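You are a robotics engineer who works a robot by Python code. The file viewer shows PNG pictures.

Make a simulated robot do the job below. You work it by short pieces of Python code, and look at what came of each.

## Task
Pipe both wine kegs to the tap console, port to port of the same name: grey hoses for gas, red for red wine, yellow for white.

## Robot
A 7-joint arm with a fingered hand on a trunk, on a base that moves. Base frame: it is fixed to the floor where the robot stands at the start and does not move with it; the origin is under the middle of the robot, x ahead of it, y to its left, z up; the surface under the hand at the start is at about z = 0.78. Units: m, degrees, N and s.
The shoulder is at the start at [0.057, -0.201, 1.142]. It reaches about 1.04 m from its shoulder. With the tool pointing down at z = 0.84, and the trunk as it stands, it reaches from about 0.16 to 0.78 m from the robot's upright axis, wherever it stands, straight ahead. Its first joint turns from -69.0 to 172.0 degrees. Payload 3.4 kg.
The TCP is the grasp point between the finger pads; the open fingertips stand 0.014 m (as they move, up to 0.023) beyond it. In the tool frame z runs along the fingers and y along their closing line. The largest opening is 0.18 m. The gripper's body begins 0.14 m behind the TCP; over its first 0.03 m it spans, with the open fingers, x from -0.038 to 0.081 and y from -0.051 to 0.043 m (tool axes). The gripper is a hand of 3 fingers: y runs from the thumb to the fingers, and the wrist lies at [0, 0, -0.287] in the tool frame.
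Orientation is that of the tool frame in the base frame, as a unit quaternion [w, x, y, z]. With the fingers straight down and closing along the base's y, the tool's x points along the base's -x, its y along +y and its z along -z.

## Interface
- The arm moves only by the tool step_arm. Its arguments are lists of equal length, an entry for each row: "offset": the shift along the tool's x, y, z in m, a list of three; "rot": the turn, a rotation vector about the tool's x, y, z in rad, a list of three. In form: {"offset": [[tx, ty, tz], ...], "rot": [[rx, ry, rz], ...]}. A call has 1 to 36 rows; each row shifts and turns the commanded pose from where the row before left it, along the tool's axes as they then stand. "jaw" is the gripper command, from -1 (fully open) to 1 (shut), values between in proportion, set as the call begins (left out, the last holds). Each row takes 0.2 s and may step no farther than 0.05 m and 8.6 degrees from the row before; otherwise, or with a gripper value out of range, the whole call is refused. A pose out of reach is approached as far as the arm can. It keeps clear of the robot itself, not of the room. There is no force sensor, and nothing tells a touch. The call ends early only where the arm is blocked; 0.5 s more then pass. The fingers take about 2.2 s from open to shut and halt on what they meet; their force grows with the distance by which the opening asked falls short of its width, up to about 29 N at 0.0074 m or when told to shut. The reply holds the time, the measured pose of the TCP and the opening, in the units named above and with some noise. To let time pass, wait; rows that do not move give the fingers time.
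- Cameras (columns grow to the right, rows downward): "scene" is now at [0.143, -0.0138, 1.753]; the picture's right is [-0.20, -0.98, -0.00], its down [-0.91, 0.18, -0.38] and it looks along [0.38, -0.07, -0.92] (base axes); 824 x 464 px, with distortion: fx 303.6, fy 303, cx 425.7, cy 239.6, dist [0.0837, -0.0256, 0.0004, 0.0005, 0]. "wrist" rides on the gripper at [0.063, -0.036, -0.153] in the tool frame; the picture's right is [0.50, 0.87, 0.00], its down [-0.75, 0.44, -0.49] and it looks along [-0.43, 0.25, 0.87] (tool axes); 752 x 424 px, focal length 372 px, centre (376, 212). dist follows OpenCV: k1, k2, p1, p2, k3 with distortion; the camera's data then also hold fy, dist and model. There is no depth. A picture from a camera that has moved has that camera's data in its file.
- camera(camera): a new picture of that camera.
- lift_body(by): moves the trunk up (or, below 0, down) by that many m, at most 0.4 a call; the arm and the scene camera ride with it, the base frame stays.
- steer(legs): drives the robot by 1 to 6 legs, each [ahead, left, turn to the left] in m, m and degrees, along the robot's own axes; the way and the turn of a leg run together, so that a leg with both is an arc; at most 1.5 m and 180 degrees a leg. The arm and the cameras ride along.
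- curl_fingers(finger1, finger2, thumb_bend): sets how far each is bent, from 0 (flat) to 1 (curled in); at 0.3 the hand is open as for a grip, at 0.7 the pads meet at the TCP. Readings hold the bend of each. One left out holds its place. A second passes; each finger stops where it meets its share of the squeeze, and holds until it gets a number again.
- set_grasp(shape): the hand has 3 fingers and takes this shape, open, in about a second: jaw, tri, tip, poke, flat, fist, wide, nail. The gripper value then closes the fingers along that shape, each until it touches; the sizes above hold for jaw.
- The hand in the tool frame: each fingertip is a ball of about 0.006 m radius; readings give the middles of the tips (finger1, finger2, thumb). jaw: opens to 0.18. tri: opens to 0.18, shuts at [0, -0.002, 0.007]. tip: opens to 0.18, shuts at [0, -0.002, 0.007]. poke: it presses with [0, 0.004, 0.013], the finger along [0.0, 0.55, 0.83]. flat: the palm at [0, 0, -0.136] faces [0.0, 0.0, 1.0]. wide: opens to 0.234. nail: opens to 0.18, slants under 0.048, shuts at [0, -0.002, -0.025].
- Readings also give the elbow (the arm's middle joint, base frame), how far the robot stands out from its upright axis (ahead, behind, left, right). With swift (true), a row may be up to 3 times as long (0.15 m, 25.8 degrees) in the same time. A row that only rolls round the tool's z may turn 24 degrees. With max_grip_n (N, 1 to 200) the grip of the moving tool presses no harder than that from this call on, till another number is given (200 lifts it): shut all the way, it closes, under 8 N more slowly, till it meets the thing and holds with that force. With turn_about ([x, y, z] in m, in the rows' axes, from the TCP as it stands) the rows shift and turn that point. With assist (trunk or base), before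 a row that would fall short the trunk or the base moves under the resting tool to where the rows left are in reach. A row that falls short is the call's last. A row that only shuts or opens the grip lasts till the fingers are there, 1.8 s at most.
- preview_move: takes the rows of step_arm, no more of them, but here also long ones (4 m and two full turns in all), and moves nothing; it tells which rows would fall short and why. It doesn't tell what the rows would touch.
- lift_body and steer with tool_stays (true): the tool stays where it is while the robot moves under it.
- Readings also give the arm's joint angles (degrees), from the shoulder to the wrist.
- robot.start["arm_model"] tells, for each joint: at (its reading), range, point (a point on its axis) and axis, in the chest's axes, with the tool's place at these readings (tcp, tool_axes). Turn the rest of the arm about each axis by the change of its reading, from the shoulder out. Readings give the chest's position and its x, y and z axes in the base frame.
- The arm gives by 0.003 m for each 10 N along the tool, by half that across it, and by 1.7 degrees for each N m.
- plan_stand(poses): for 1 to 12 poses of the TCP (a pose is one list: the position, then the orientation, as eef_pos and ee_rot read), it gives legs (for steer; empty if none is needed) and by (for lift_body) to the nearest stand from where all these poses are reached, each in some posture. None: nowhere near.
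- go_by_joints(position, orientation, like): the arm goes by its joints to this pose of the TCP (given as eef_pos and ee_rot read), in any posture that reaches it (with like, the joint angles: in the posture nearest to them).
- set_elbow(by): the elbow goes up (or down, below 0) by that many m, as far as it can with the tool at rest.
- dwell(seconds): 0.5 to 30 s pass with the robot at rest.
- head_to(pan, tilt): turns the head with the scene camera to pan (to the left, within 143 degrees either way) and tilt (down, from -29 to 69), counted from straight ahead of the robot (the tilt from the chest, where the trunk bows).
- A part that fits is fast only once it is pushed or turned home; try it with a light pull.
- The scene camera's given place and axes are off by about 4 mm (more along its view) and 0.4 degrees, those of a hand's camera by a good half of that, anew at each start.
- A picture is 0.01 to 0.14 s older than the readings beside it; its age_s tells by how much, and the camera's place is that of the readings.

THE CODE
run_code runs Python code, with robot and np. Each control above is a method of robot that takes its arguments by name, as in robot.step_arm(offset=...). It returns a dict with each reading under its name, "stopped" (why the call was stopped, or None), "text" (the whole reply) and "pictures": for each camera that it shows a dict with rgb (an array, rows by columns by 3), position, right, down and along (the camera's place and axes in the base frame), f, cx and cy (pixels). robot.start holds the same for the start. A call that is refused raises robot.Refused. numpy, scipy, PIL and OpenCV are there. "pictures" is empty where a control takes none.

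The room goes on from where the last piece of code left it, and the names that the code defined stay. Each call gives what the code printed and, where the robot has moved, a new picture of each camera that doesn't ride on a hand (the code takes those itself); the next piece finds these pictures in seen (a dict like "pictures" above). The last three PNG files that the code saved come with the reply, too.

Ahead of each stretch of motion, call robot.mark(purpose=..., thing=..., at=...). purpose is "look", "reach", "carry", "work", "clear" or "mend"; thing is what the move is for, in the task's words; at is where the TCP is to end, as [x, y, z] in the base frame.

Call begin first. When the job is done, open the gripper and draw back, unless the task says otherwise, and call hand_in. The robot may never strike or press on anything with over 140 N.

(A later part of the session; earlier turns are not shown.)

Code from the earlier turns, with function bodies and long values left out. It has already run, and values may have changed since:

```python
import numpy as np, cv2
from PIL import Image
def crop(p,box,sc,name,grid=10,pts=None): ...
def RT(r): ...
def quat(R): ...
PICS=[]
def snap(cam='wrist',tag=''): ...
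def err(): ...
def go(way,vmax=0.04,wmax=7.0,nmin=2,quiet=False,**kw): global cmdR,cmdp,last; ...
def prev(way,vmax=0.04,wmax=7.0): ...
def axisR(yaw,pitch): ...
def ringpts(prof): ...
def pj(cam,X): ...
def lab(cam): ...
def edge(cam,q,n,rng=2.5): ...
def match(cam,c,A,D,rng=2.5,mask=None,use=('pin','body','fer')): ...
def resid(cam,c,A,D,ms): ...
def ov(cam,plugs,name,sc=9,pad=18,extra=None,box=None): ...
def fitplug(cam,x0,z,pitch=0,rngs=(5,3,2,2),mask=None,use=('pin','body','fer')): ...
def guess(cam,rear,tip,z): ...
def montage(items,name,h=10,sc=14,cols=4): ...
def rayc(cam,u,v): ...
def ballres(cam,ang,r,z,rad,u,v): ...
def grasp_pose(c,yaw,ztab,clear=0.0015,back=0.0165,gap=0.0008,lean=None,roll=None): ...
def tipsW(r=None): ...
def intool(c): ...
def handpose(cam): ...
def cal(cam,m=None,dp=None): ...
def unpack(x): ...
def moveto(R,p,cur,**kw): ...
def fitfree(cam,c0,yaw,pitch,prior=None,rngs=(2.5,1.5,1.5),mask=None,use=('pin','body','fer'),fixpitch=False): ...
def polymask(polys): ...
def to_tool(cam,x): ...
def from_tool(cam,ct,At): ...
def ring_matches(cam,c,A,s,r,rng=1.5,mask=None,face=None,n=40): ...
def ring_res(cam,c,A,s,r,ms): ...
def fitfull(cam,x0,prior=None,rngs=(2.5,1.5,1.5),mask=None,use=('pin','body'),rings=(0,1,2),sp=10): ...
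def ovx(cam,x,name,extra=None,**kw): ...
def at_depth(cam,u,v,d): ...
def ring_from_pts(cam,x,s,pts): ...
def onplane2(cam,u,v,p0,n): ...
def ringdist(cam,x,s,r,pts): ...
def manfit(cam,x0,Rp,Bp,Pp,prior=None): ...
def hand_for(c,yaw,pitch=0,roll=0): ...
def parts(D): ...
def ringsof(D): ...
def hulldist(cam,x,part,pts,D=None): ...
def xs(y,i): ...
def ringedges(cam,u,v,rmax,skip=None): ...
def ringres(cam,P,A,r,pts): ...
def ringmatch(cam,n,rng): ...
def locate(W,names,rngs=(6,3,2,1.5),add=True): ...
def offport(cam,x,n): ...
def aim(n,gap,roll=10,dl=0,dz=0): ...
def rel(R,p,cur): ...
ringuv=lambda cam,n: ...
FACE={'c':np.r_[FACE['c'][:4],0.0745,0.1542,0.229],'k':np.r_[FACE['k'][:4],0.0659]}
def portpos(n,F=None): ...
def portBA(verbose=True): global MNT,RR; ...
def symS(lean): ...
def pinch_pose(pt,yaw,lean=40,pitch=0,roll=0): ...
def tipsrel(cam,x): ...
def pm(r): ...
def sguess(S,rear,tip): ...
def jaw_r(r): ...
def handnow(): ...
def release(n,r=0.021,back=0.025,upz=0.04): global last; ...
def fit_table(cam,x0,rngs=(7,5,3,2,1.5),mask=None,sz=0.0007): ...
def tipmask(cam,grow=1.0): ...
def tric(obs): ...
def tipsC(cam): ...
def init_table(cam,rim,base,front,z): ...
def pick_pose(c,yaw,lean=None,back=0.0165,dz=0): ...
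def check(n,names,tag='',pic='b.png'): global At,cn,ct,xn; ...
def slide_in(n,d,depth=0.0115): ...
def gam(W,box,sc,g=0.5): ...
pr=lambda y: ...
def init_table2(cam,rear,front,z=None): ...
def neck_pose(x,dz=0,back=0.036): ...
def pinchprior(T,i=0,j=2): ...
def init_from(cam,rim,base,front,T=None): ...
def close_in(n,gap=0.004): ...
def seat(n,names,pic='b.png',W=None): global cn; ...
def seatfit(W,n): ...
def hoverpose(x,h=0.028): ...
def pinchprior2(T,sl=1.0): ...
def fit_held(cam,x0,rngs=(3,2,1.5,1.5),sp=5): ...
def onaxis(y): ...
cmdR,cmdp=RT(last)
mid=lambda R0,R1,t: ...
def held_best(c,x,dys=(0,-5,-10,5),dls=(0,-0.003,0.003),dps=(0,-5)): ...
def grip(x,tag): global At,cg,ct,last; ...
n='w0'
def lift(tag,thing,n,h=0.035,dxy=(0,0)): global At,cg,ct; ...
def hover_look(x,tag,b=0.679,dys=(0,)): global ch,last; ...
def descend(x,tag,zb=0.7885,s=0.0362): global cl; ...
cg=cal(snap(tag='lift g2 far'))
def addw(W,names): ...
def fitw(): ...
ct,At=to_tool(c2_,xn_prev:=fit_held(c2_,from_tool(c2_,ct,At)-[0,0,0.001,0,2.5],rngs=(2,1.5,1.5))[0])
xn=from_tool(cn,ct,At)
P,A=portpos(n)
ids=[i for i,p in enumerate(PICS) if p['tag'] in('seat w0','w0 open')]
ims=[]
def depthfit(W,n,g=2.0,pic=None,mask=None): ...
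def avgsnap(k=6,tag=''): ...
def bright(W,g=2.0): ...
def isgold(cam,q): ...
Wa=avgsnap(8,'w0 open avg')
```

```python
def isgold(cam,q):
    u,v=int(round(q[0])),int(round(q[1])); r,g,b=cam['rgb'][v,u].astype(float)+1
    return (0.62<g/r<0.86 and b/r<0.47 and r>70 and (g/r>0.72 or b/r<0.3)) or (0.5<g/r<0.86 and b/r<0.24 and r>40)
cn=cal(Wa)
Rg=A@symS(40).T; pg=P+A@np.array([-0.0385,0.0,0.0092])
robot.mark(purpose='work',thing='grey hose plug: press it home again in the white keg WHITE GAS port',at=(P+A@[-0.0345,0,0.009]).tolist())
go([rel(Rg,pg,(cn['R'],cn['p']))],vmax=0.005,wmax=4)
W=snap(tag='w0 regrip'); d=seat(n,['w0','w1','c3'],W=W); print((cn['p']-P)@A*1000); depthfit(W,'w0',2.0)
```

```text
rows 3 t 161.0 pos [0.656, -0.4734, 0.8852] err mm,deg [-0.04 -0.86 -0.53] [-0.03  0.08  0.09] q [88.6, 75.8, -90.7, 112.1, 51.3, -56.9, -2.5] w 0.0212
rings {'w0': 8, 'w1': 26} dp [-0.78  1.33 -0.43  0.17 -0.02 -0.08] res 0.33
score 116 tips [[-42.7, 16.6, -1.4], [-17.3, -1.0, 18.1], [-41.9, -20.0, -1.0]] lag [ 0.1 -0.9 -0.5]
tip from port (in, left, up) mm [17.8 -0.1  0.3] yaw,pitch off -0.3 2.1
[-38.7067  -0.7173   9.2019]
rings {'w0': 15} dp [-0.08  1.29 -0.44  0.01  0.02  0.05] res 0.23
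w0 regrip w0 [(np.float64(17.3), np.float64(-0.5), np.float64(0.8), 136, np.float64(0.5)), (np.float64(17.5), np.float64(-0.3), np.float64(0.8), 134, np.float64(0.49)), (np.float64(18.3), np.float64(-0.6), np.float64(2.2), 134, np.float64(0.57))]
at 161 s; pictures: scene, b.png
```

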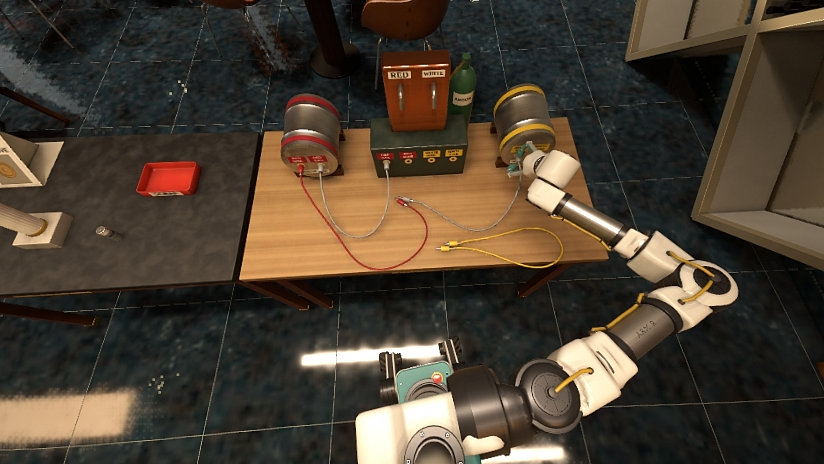

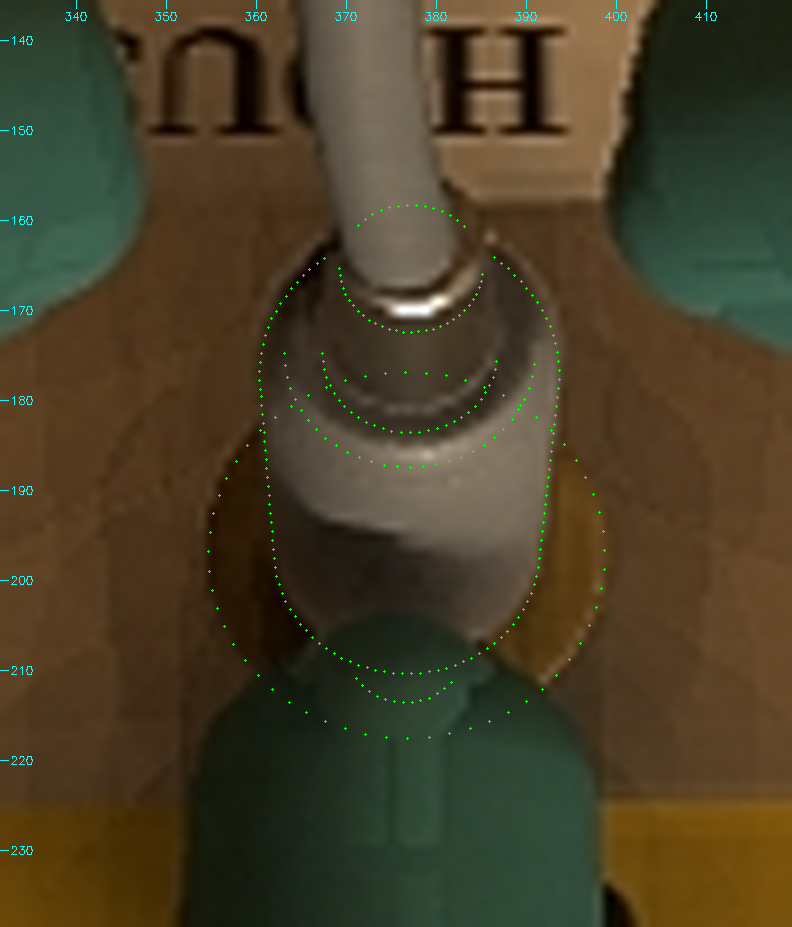

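```python
last=robot.curl_fingers(finger1=0.70,thumb_bend=0.70); print(last['bend'],last['fingertips'])
W0=snap(tag='w0 pinch')
go([(cmdR,cmdp+A@[0.012,0.0005,-0.001])],vmax=0.003); print((RT(last)[1]-P)@A*1000, err()[0]@A, last['fingertips'])
W1_=snap(tag='w0 home')
robot.mark(purpose='work',thing='grey hose plug: light pull to check that it holds',at=(cmdp+A@[-0.016,0,0]).tolist())
go([(cmdR,cmdp+A@[-0.016,0,0.0])],vmax=0.005); print((RT(last)[1]-P)@A*1000, err()[0]@A, last['fingertips'])
W2_=snap(tag='w0 pull')
for w in (W0,W1_,W2_): w['dp']=W['dp']; depthfit(w,n,2.0,mask=tipmask(cal(w)))
Image.fromarray(np.hstack([gam(w,(345,150,410,225),7,0.5) for w in (W0,W1_,W2_)])).save('a.png')
```

```text
[0.69, 0.64, 0.7] [[0.0066, 0.0061, 0.0078], [-0.0181, 0.0103, 0.0071], [-0.0001, -0.0072, 0.0081]]
rows 7 t 164.2 pos [0.661, -0.4748, 0.8841] err mm,deg [-6.97 -0.89 -0.63] [0.01 0.47 0.01] q [88.7, 74.5, -90.4, 110.2, 52.3, -57.2, -3.5] w 0.0004
[-32.3494  -2.5346   8.667 ] [-6.7477 -1.9633 -0.6342] [[0.0085, 0.005, 0.0073], [-0.0181, 0.0103, 0.0071], [-0.0008, -0.008, 0.0081]]
rows 6 t 165.8 pos [0.6541, -0.4738, 0.8828] err mm,deg [ 1.93 -2.38 -1.93] [-0.24 -0.09  0.14] q [87.9, 76.1, -90.2, 112.6, 50.6, -57.0, -2.2] w 0.0
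[-39.321   -2.6218   7.367 ] [ 2.2808 -2.0504 -1.9342] [[0.0043, 0.0103, 0.0081], [-0.0181, 0.0103, 0.0071], [0.0005, -0.0044, 0.0083]]
no ring seen
w0 pinch w0 [(np.float64(18.7), np.float64(0.0), np.float64(0.4), 38, np.float64(0.48)), (np.float64(18.5), np.float64(-0.3), np.float64(0.2), 36, np.float64(0.49)), (np.float64(18.3), np.float64(0.9), np.float64(3.7), 28, np.float64(0.49))]
rings {'w0': 13} dp [ 0.25  1.19  0.3   0.01 -0.01  0.04] res 0.21
w0 home w0 [(np.float64(17.3), np.float64(2.0), np.float64(-0.1), 27, np.float64(0.23)), (np.float64(17.2), np.float64(0.6), np.float64(0.3), 29, np.float64(0.3)), (np.float64(16.9), np.float64(-0.2), np.float64(-3.5), 31, np.float64(0.34))]
rings {'w0': 11} dp [ 0.13  1.24 -0.22  0.01  0.01  0.05] res 0.22
w0 pull w0 [(np.float64(17.8), np.float64(-2.6), np.float64(-0.1), 42, np.float64(0.55)), (np.float64(17.5), np.float64(-2.7), np.float64(-0.3), 43, np.float64(0.57)), (np.float64(17.2), np.float64(-2.6), np.float64(-0.5), 39, np.float64(0.58))]
at 166 s; pictures: scene, a.png
```

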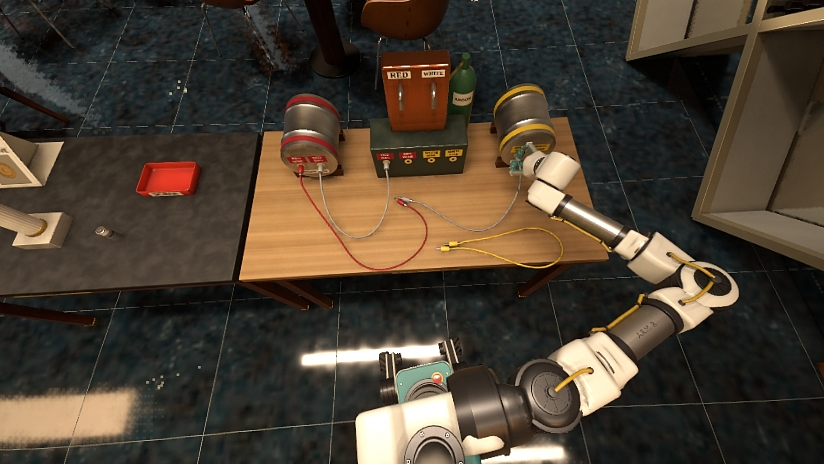

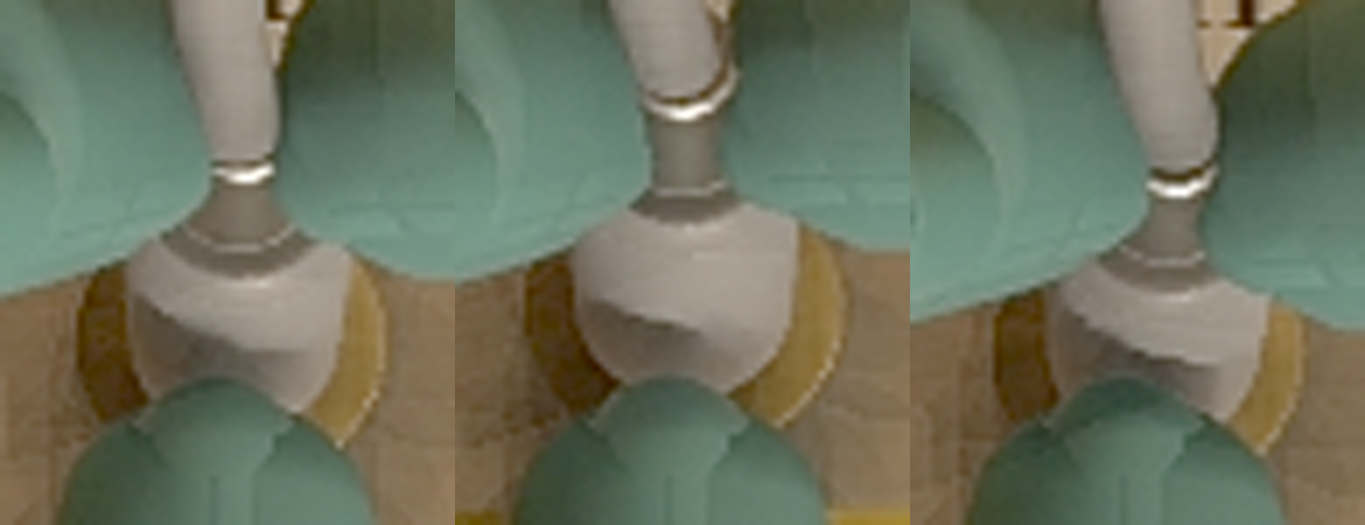

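```python
release(n,r=0.0205,back=0.03,upz=0.05)
W=snap(tag='w0 released'); locate(W,['w0','w1'],add=False); depthfit(W,n,1.6,pic='b.png')
addw(W,['w0','w1','c3']); fitw()
Ss=[snap('scene','after w0') for _ in range(4)]; S=dict(Ss[-1]); S['rgb']=np.round(np.mean([s['rgb'] for s in Ss],0)).astype(np.uint8)
crop(S,(385,185,430,219),24,'a.png',grid=5); crop(S,(360,140,600,280),6,'c.png',grid=20)
```

```text
None 167.4 (array([-0.9328, -0.0543,  0.5658]), array([-0.0048, -0.0633,  0.2233])) [[0.0177, 0.0103, 0.007], [-0.018, 0.0106, 0.0067], [0.0007, -0.0214, 0.0066]]
rings {'w0': 30, 'w1': 12} dp [-1.29  0.72 -0.94  0.29  0.15 -0.16] res 0.31
rings {'w0': 30} dp [-0.76  0.68 -1.18  0.05  0.13  0.03] res 0.3
w0 released w0 [(np.float64(17.3), np.float64(-1.1), np.float64(0.5), 133, np.float64(0.46)), (np.float64(17.3), np.float64(-1.0), np.float64(0.4), 135, np.float64(0.49)), (np.float64(17.2), np.float64(-0.9), np.float64(-0.1), 129, np.float64(0.5))]
w0 30
w1 11
c3 35
dp [ 0.56  1.09 -0.41 -0.08  0.07 -1.42]
dp [-0.34  1.48 -0.35 -1.15  0.16  0.51]
dp [-0.57  0.48 -1.54 -0.82  0.27  0.11]
[ 0.6932 -0.4775  0.8754 -8.5429  0.0662] sd [0.0006 0.0003 0.0002 0.2694 0.0002] res 0.29
at 167 s; pictures: scene, b.png, a.png, c.png
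```

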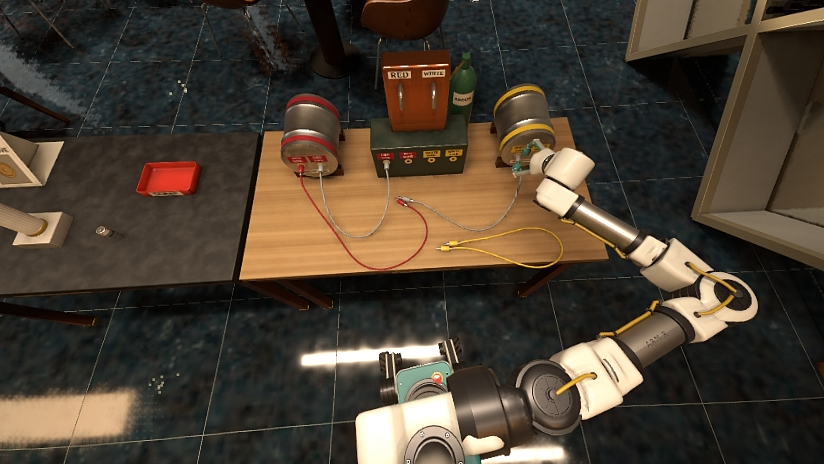

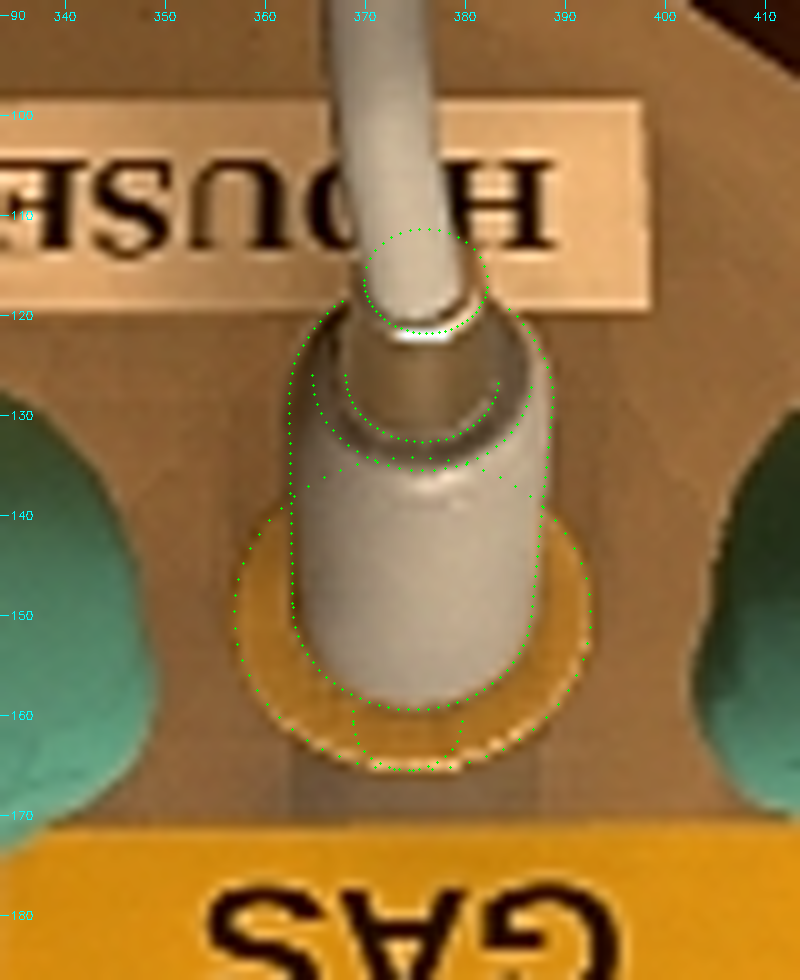

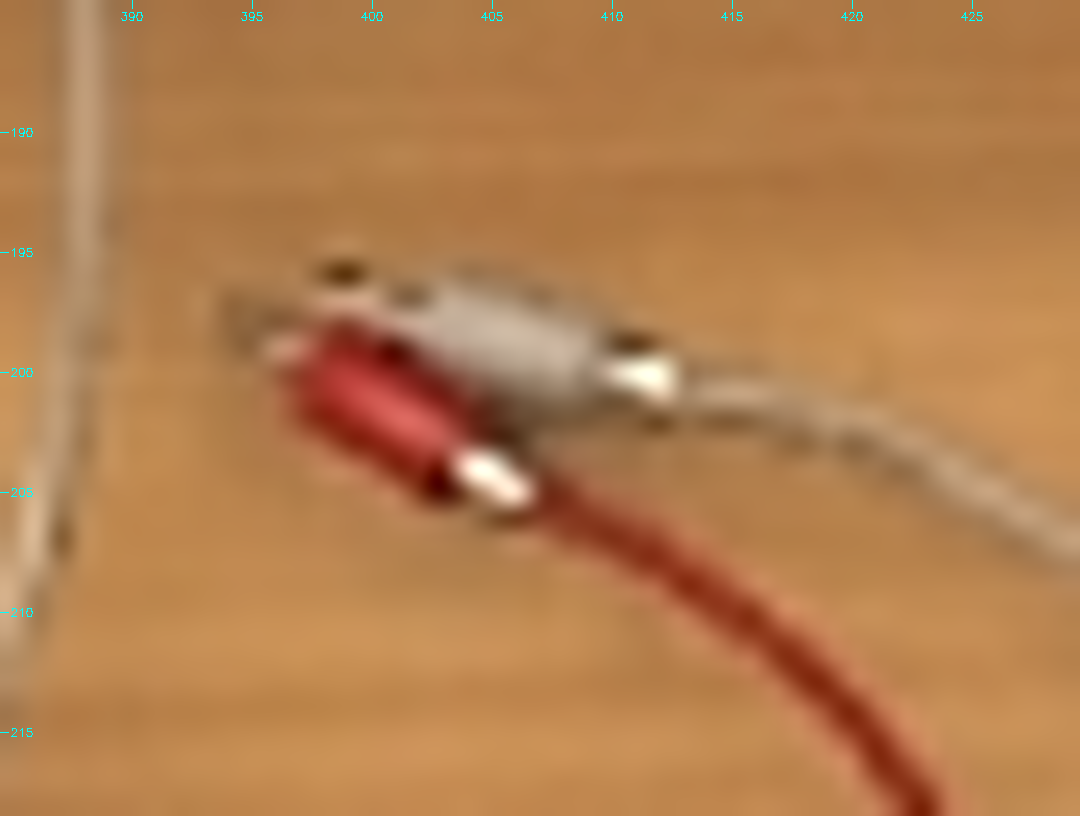

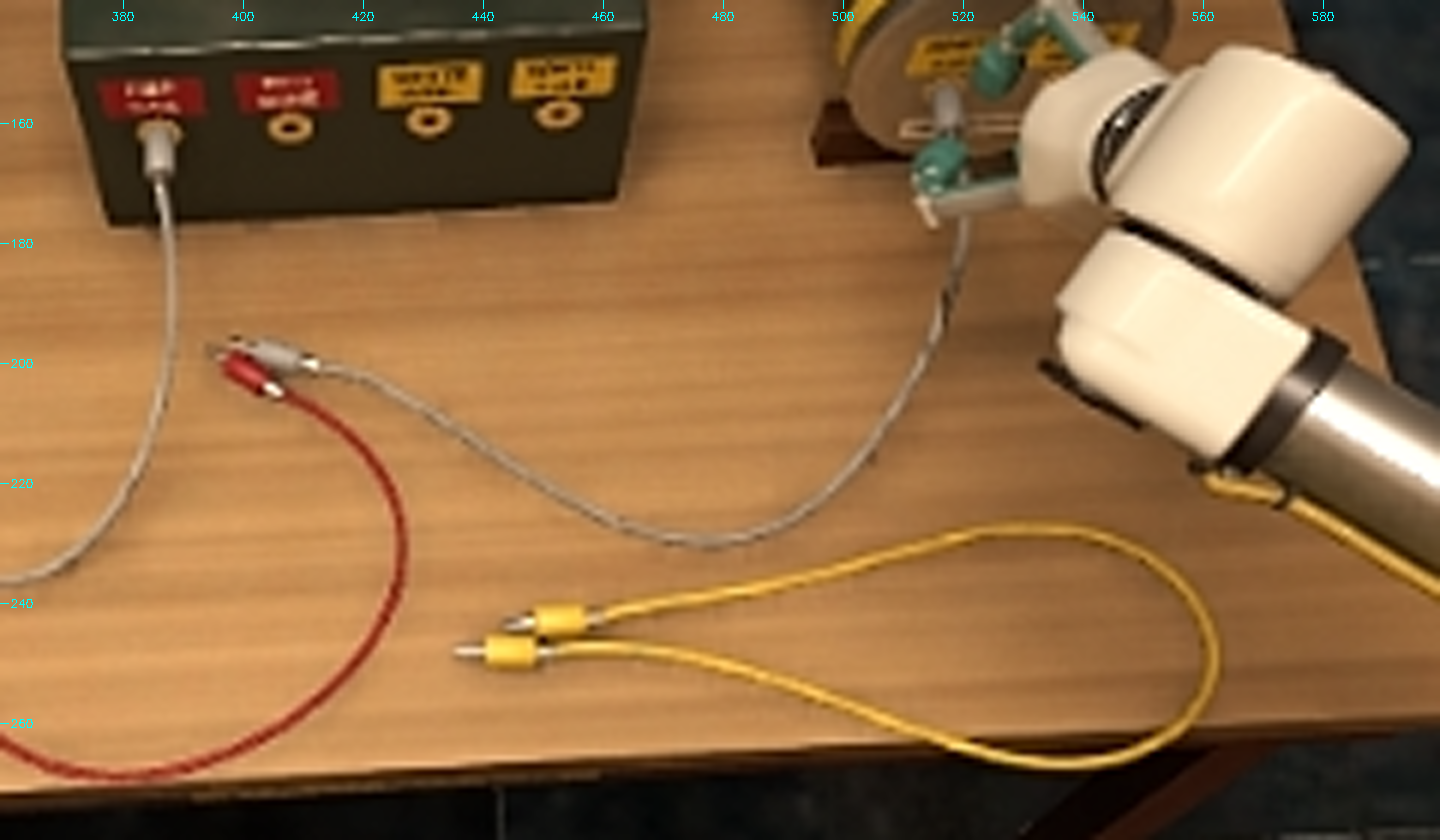

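```python
xn2=sguess(S,(409.2,199.7),(397.5,196.5)); xr2=sguess(S,(403.2,203.7),(393.8,197.3)); print(xn2,xr2)
Rh,ph=hoverpose(xn2)
way=[(mid(cmdR,Rh,0.35),np.array([0.605,-0.34,0.935])),(mid(cmdR,Rh,0.85),np.array([0.62,-0.16,0.885])),(Rh,ph)]
print(prev(way))
robot.mark(purpose='reach',thing='second grey hose, other plug',at=neck_pose(xn2)[1].tolist())
go(way)
xn2=hover_look(xn2,'g2 near',b=0.684,dys=(0,-5,5))
Image.fromarray(gam(ch,(300,50,480,220),6,0.7)).save('b.png')
```

```text
[ 0.6566 -0.0622  0.789  61.1755  0.    ] [ 0.6517 -0.0444  0.789  41.289   0.    ]
('every row is in reach\nfingertips at the last pose, as now bent (base frame): [[0.621, -0.088, 0.815], [0.648, -0.075, 0.835], [0.653, -0.106, 0.815]]', 13)
rows 13 t 170.5 pos [0.6381, -0.0944, 0.826] err mm,deg [-1.32 -1.05 -1.34] [-0.05  0.2  -0.15] q [87.0, 50.5, -90.5, 107.0, 85.4, -44.3, -66.2] w 0.0307
[ 0.6571 -0.0625  0.7881 60.7089 -0.4804] 105 0.51 [[-37.2, 10.4, 29.8], [-16.7, 0.9, 46.7], [-37.1, -9.3, 29.3]] [[0.0098, 0.0057, 0.0063], [-0.018, 0.0106, 0.0067], [0.0002, -0.0115, 0.0066]]
at 171 s; pictures: scene, a.png, b.png
```

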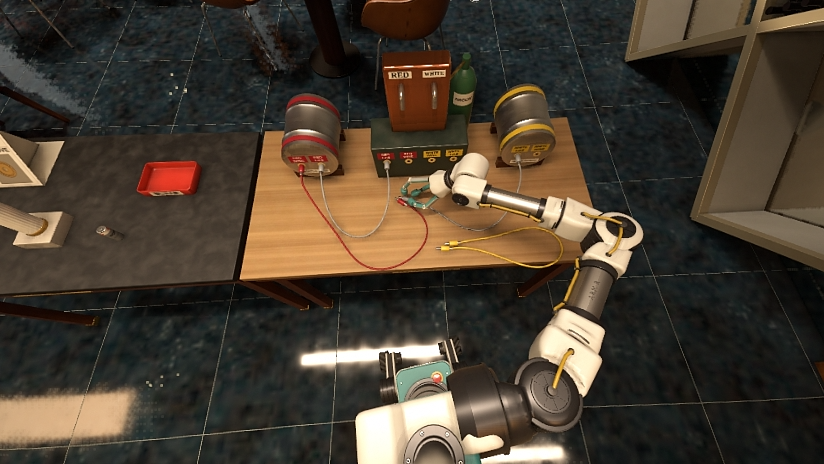

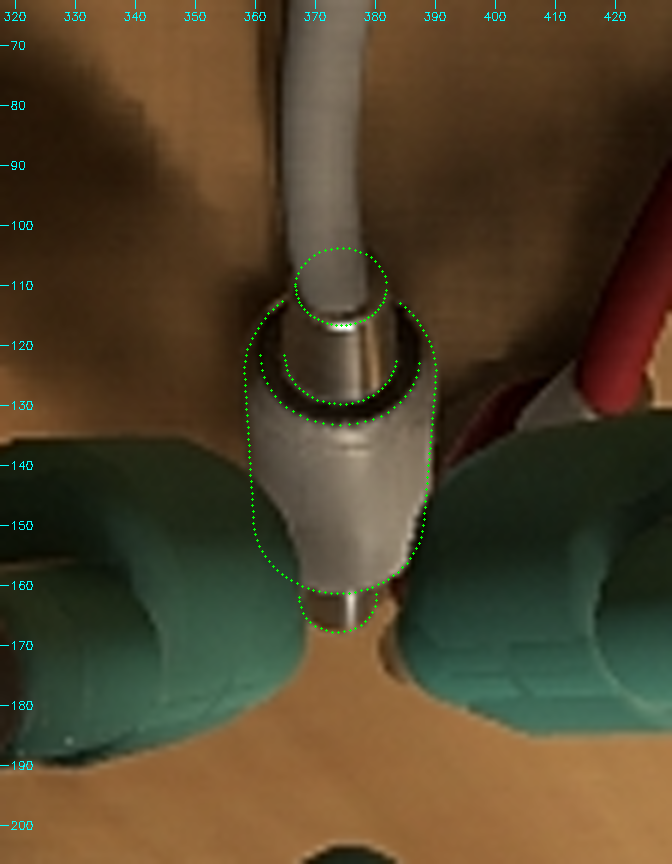

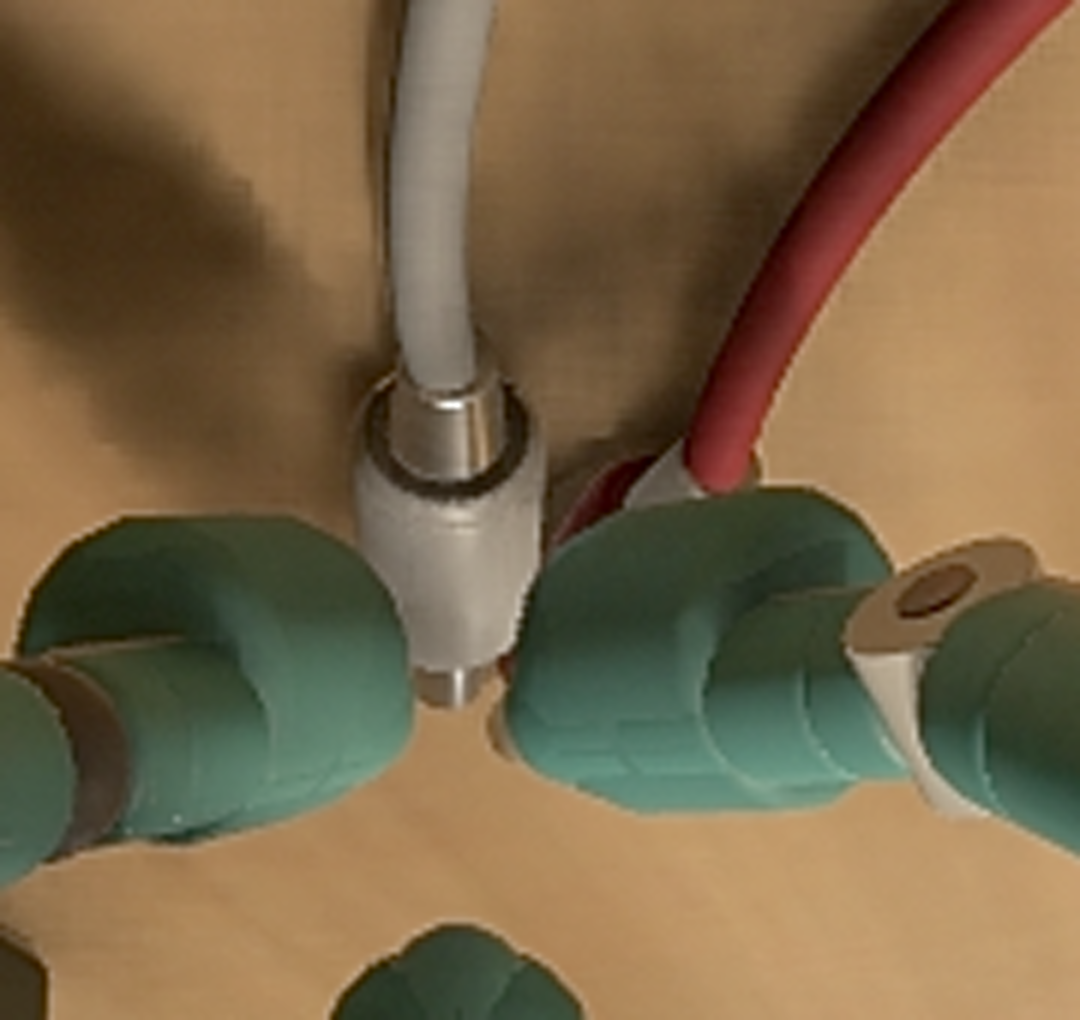

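```python
xn2=descend(xn2,'g2 near',zb=0.7883,s=0.037)
```

```text
rows 7 t 173.3 pos [0.6395, -0.0942, 0.7977] err mm,deg [-0.22 -0.31 -0.12] [0.2  0.24 0.13] q [85.5, 50.1, -92.8, 106.3, 82.9, -41.2, -65.5] w 0.0048
[ 0.6556 -0.0671  0.7905 58.6268  0.638 ] 71 0.48 [[-33.0, 9.9, -1.0], [-12.1, 0.9, 15.6], [-30.6, -9.5, -2.9]] [0.7892 0.806  0.7873] [[0.0098, 0.0058, 0.0065], [-0.018, 0.0106, 0.0067], [-0.0001, -0.011, 0.0089]]
at 173 s; pictures: scene, a.png
```

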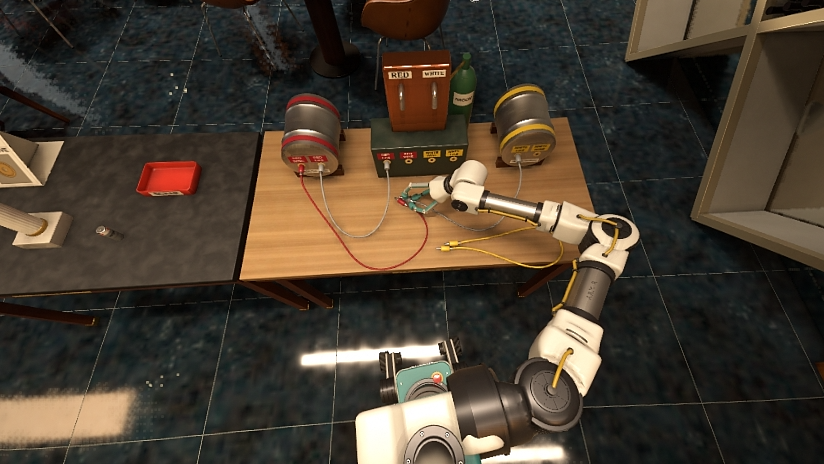

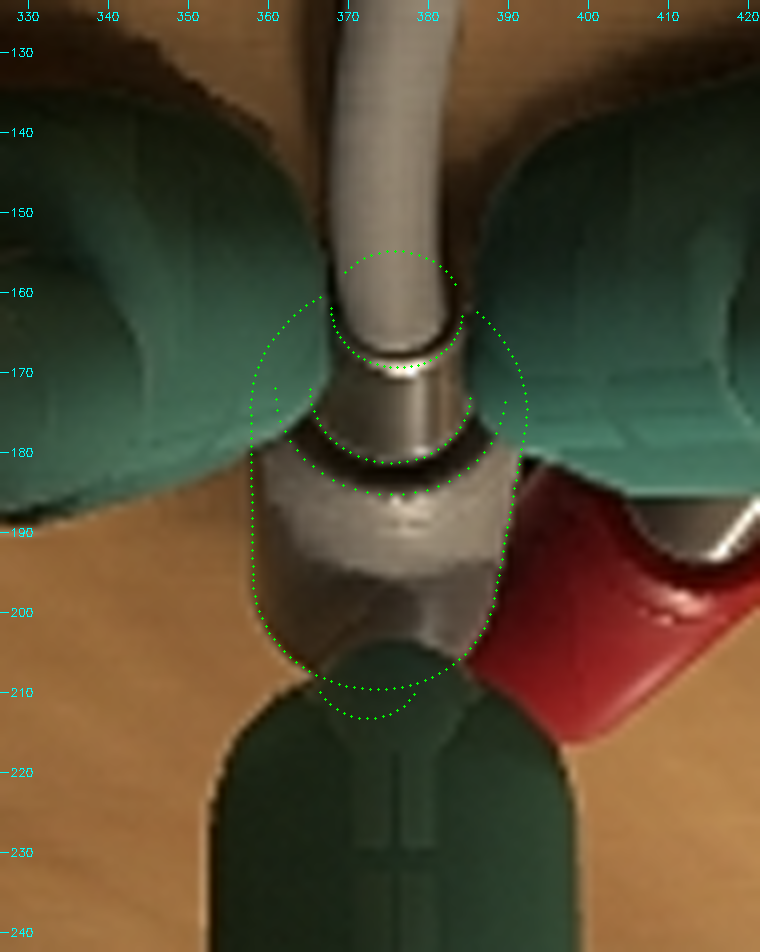

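```python
n='c3'
xh=grip(xn2,'g2 near'); import shutil; shutil.copy('a.png','b.png')
def lift(tag,thing,n,h=0.008):
    global cg,ct,At
    robot.mark(purpose='carry',thing=thing,at=aim(n,0.004,0)[1].tolist())
    go([(cmdR,cmdp+[0,0,h])],vmax=0.003); print(last['bend'],last['fingertips'])
    cg=cal(snap(tag='lift '+tag)); y0=from_tool(cg,ct,At); y=held_best(cg,y0,dys=(0,-4,4)); print('changed by',(y[3:]-y0[3:]).round(1)); ct,At=to_tool(cg,y); ovx(cg,y,'a.png',pad=30,sc=9); return y
T=tipsrel(cg,xh)
if abs(T[0,2]+T[2,2])/2<3.5 and (T[0,2]+T[2,2])/2<0.8: xh=lift('g2 near','second grey hose, other plug, to the console WHITE GAS port',n)
```

```text
174.6 [0.68, 0.63, 0.7] [[0.0085, 0.0078, 0.0097], [-0.018, 0.0106, 0.0067], [0.0003, -0.0068, 0.009]]
[ 0.6571 -0.0627  0.7915 57.0079  3.8433] 65 0.27 [[-34.1, 9.5, -1.2], [-15.5, -0.3, 15.5], [-33.6, -7.3, -0.9]]
rows 4 t 175.8 pos [0.6384, -0.0939, 0.805] err mm,deg [-1.32 -0.01 -0.82] [0.2  0.24 0.13] q [86.1, 50.2, -92.3, 106.5, 83.5, -41.9, -65.4] w 0.0008
[0.68, 0.63, 0.7] [[0.0078, 0.0059, 0.0103], [-0.018, 0.0106, 0.0067], [0.0003, -0.0068, 0.009]]
[ 0.6578 -0.0617  0.7959 56.5679 -0.1891] 59 0.27 [[-34.7, 7.5, -1.3], [-17.6, -0.2, 17.4], [-34.4, -7.2, -0.3]]
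changed by [-0.4 -4.1]
at 176 s; pictures: scene, b.png, a.png
```

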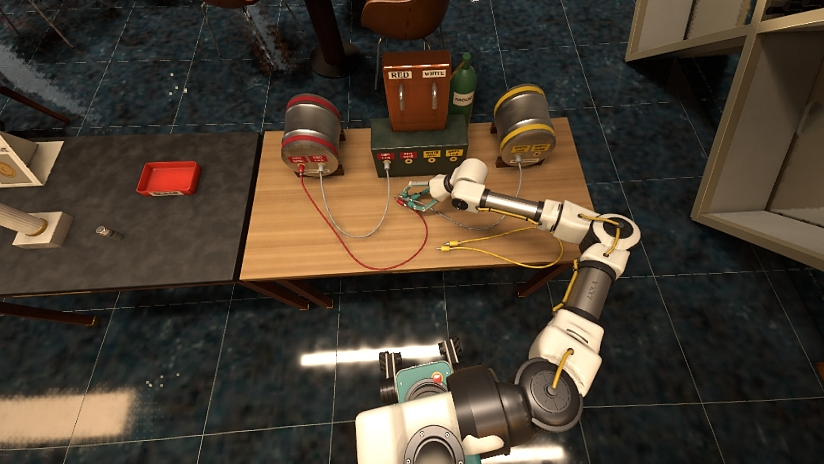

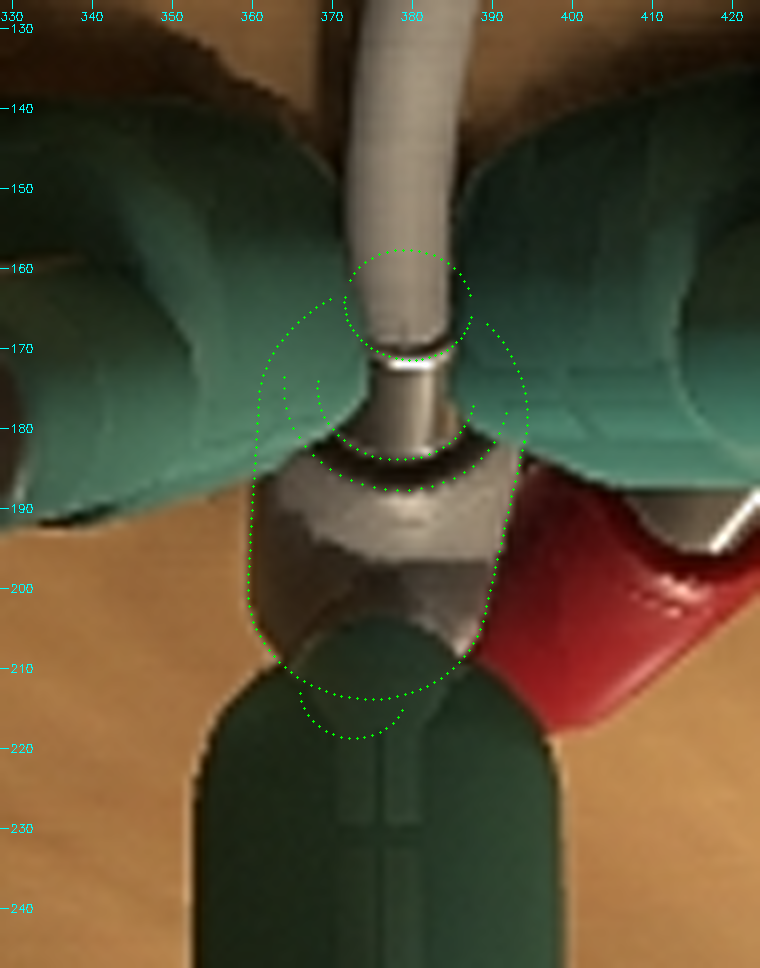

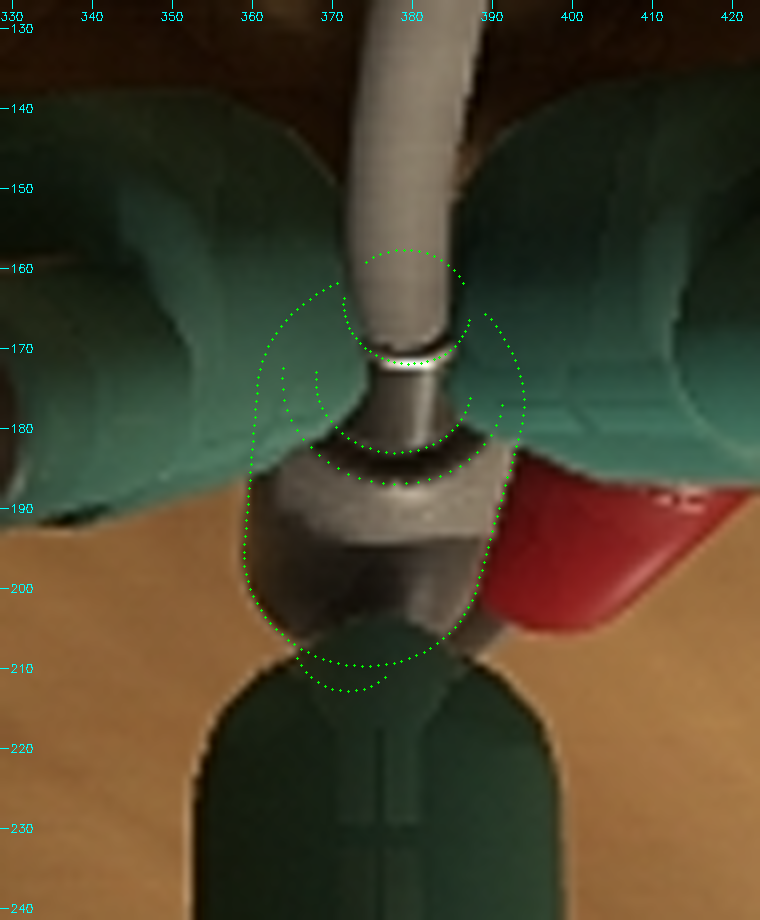

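```python
cur=(cg['R'],cg['p']); P,A=portpos(n)
way=[rel(*hand_for([0.657,-0.068,0.83],55),cur),rel(*hand_for([0.668,-0.15,0.878],32),cur),rel(*aim(n,0.034,0,dl=0.016,dz=0.004),cur),rel(*aim(n,0.015,0),cur)]
print(prev(way,0.03,6))
go(way,vmax=0.03,wmax=6); print(last['bend'],last['fingertips'])
def check(n,names,tag='',pic='b.png',g=1.0,upd=True):
    global ct,At,cn,xn,Wn
    Wn=avgsnap(4,tag+n); locate(Wn,names,add=False); cn=cal(bright(Wn,g)); y0=from_tool(cn,ct,At)
    xg=fit_held(cn,y0,rngs=(3,2,1.5)); xn=xg[0]; print('n',xg[2],'res',round(xg[3],2),tipsrel(cn,xn).tolist(),'changed by',(xn[3:]-y0[3:]).round(1))
    print('old grip:',end=' '); d0=offport(cn,y0,n); print('new fit: ',end=' '); d=offport(cn,xn,n)
    if upd: ct,At=to_tool(cn,xn)
    ovx(cn,xn,pic,pad=20,sc=10,extra=ringuv(cn,n)); Image.fromarray(gam(Wn,(340,160,410,235),12,0.55)).save('a.png'); return d
d=check(n,['c1','c2','c3','w0','w1'],g=1.4)
```

```text
('every row is in reach\nfingertips at the last pose, as now bent (base frame): [[0.658, -0.241, 0.875], [0.675, -0.251, 0.894], [0.657, -0.256, 0.876]]', 15)
rows 15 t 179.3 pos [0.6531, -0.2493, 0.8843] err mm,deg [-1.61 -0.13 -1.45] [ 0.12 -0.04  0.16] q [85.9, 56.8, -89.2, 121.9, 41.0, -73.8, 16.5] w 0.0006
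[0.68, 0.63, 0.7] [[0.0078, 0.0059, 0.0103], [-0.018, 0.0106, 0.0067], [0.0003, -0.0068, 0.009]]
rings {'c1': 41, 'c2': 29, 'c3': 9, 'w0': 20} dp [ 1.05  0.48 -0.27  0.21 -0.04  1.17] res 0.32
n 58 res 0.49 [[-33.7, 7.6, -1.7], [-16.4, -0.2, 16.7], [-33.5, -7.2, -0.7]] changed by [0.5 0.8]
old grip: tip from port (in, left, up) mm [-14.1   1.   -0.5] yaw,pitch off 0.2 -0.0
new fit:  tip from port (in, left, up) mm [-15.    1.3   0.6] yaw,pitch off 0.6 0.7
at 179 s; pictures: scene, b.png, a.png
```

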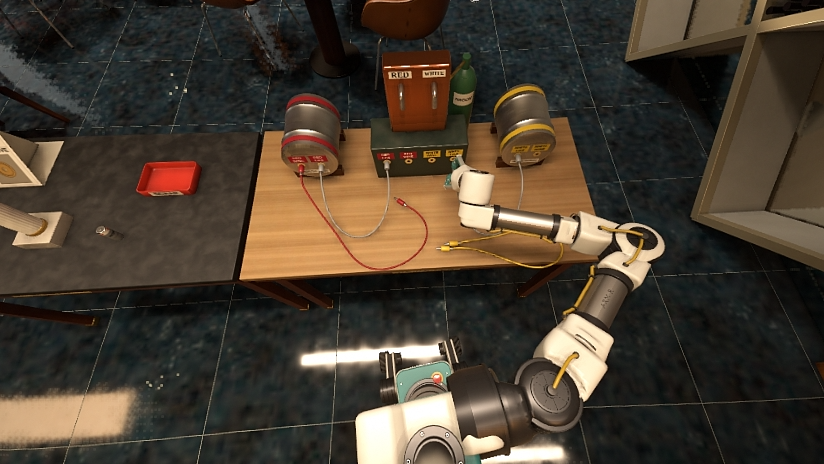

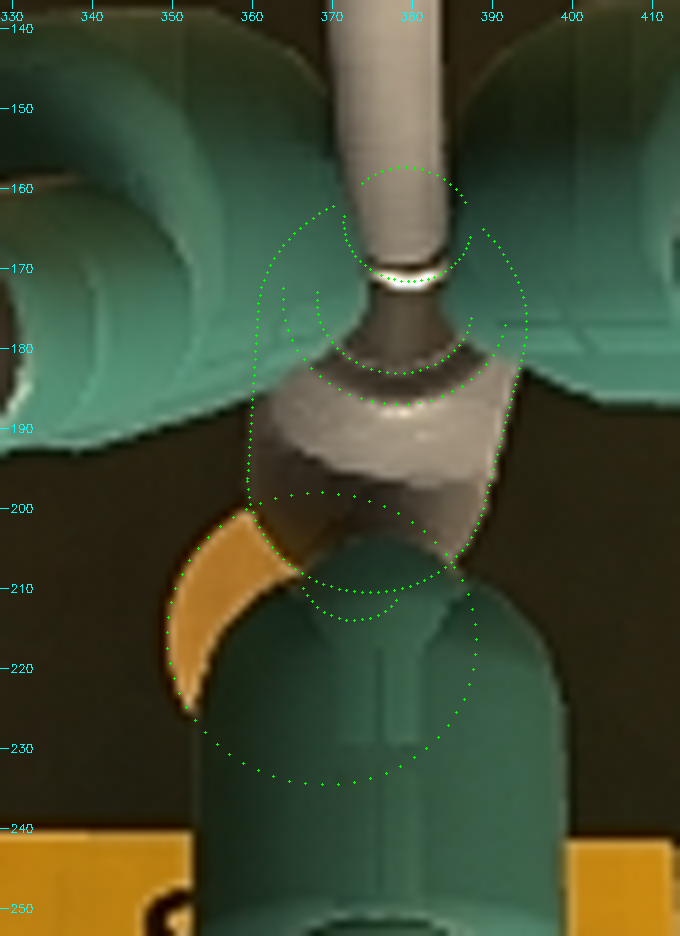

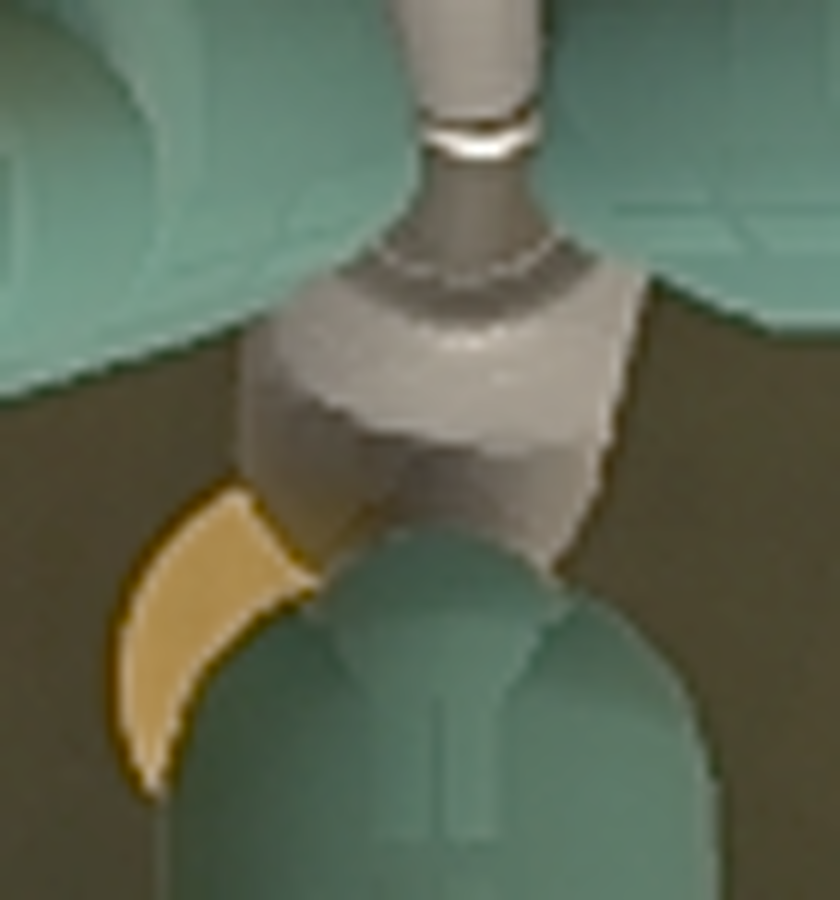

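```python
xa=xn.copy(); xa[:3]+=A@[0.0004,-0.0001,-0.0003]; xa[3]-=0.2; xa[4]-=0.35; ct,At=to_tool(cn,xa); offport(cn,xa,n)
close_in(n,gap=0.0035)
d=check(n,['c1','c2','c3'],g=1.4,upd=False)
```

```text
tip from port (in, left, up) mm [-14.6   1.2   0.2] yaw,pitch off 0.4 0.4
rows 4 t 180.5 pos [0.6658, -0.2531, 0.8876] err mm,deg [ 0.14 -1.55  1.65] [ 0.18 -0.43  0.27] q [86.6, 55.9, -89.5, 119.7, 41.7, -73.2, 16.0] w 0.0006
rings {'c1': 40, 'c2': 20, 'c3': 12} dp [ 0.75  0.58 -1.79 -0.38  0.13 -0.11] res 0.25
n 57 res 0.44 [[-33.6, 7.7, -1.6], [-16.2, -0.2, 16.7], [-33.5, -7.0, -0.5]] changed by [0.6 0.7]
old grip: tip from port (in, left, up) mm [-2.9 -0.8  0.8] yaw,pitch off -0.0 0.3
new fit:  tip from port (in, left, up) mm [-3.3 -0.5  1.5] yaw,pitch off 0.5 1.0
at 180 s; pictures: scene, b.png, a.png
```

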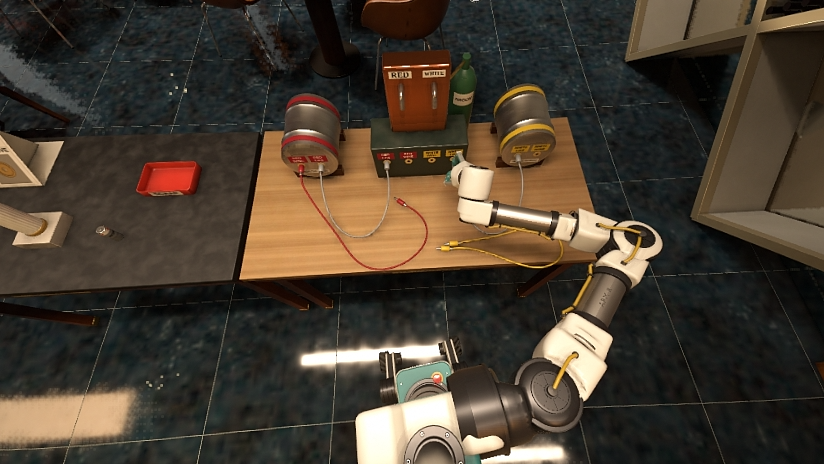

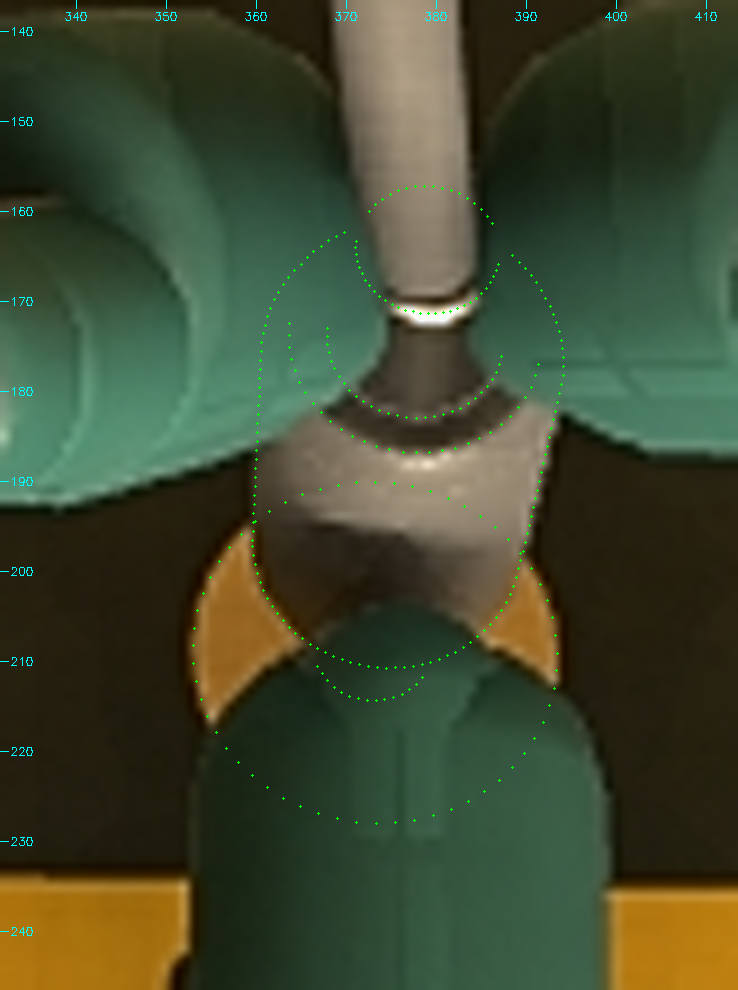

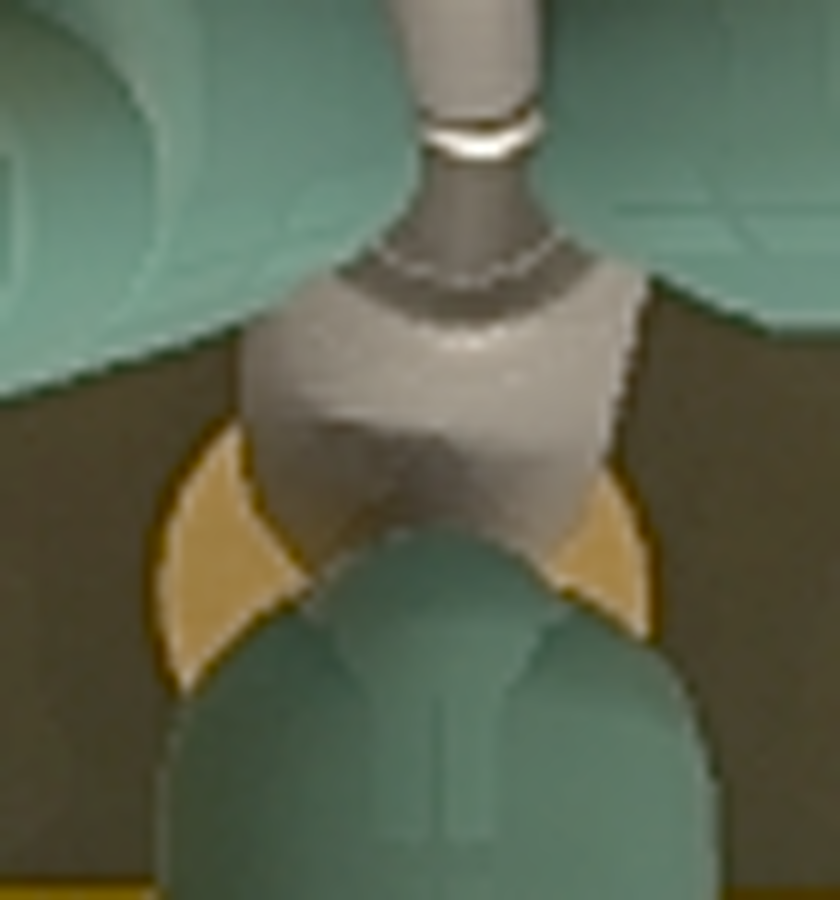

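```python
d=np.array([-0.0031,-0.0005,0.0009])
slide_in(n,d,depth=0.013); print(last['bend'],last['fingertips'],err()[0]@A)
d=check(n,['c1','c2','c3'],g=1.4,upd=False); depthfit(Wn,n,1.3,mask=tipmask(cn)); print((cn['p']-P)@A*1000)
```

```text
rows 7 t 182.1 pos [0.6797, -0.2536, 0.8844] err mm,deg [-1.97 -0.26 -0.52] [ 0.32  0.04 -0.04] q [86.7, 54.6, -89.2, 116.8, 42.8, -72.2, 14.6] w 0.0008
[0.68, 0.63, 0.7] [[0.0078, 0.0059, 0.0103], [-0.018, 0.0106, 0.0067], [0.0003, -0.008, 0.0085]] [-1.9066 -0.542  -0.5183]
rings {'c1': 40, 'c2': 16, 'c3': 13} dp [ 0.42  0.68 -0.68 -0.58  0.11  0.19] res 0.26
n 58 res 0.47 [[-33.2, 7.9, -1.2], [-15.7, 0.2, 17.0], [-33.6, -7.9, -0.2]] changed by [-0.1  1. ]
old grip: tip from port (in, left, up) mm [10.3  0.3 -0.9] yaw,pitch off -0.2 -0.1
new fit:  tip from port (in, left, up) mm [ 9.5 -0.2 -0.4] yaw,pitch off -0.3 0.9
rings {'c3': 15} dp [ 0.03  0.73 -0.28  0.01  0.01  0.03] res 0.26
c3 c3 [(np.float64(4.8), np.float64(1.1), np.float64(-4.4), 47, np.float64(0.39)), (np.float64(17.8), np.float64(0.3), np.float64(-1.9), 56, np.float64(0.49)), (np.float64(17.9), np.float64(0.2), np.float64(-1.9), 52, np.float64(0.46))]
[-44.7863  -1.257    7.954 ]
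at 182 s; pictures: scene, b.png, a.png
```

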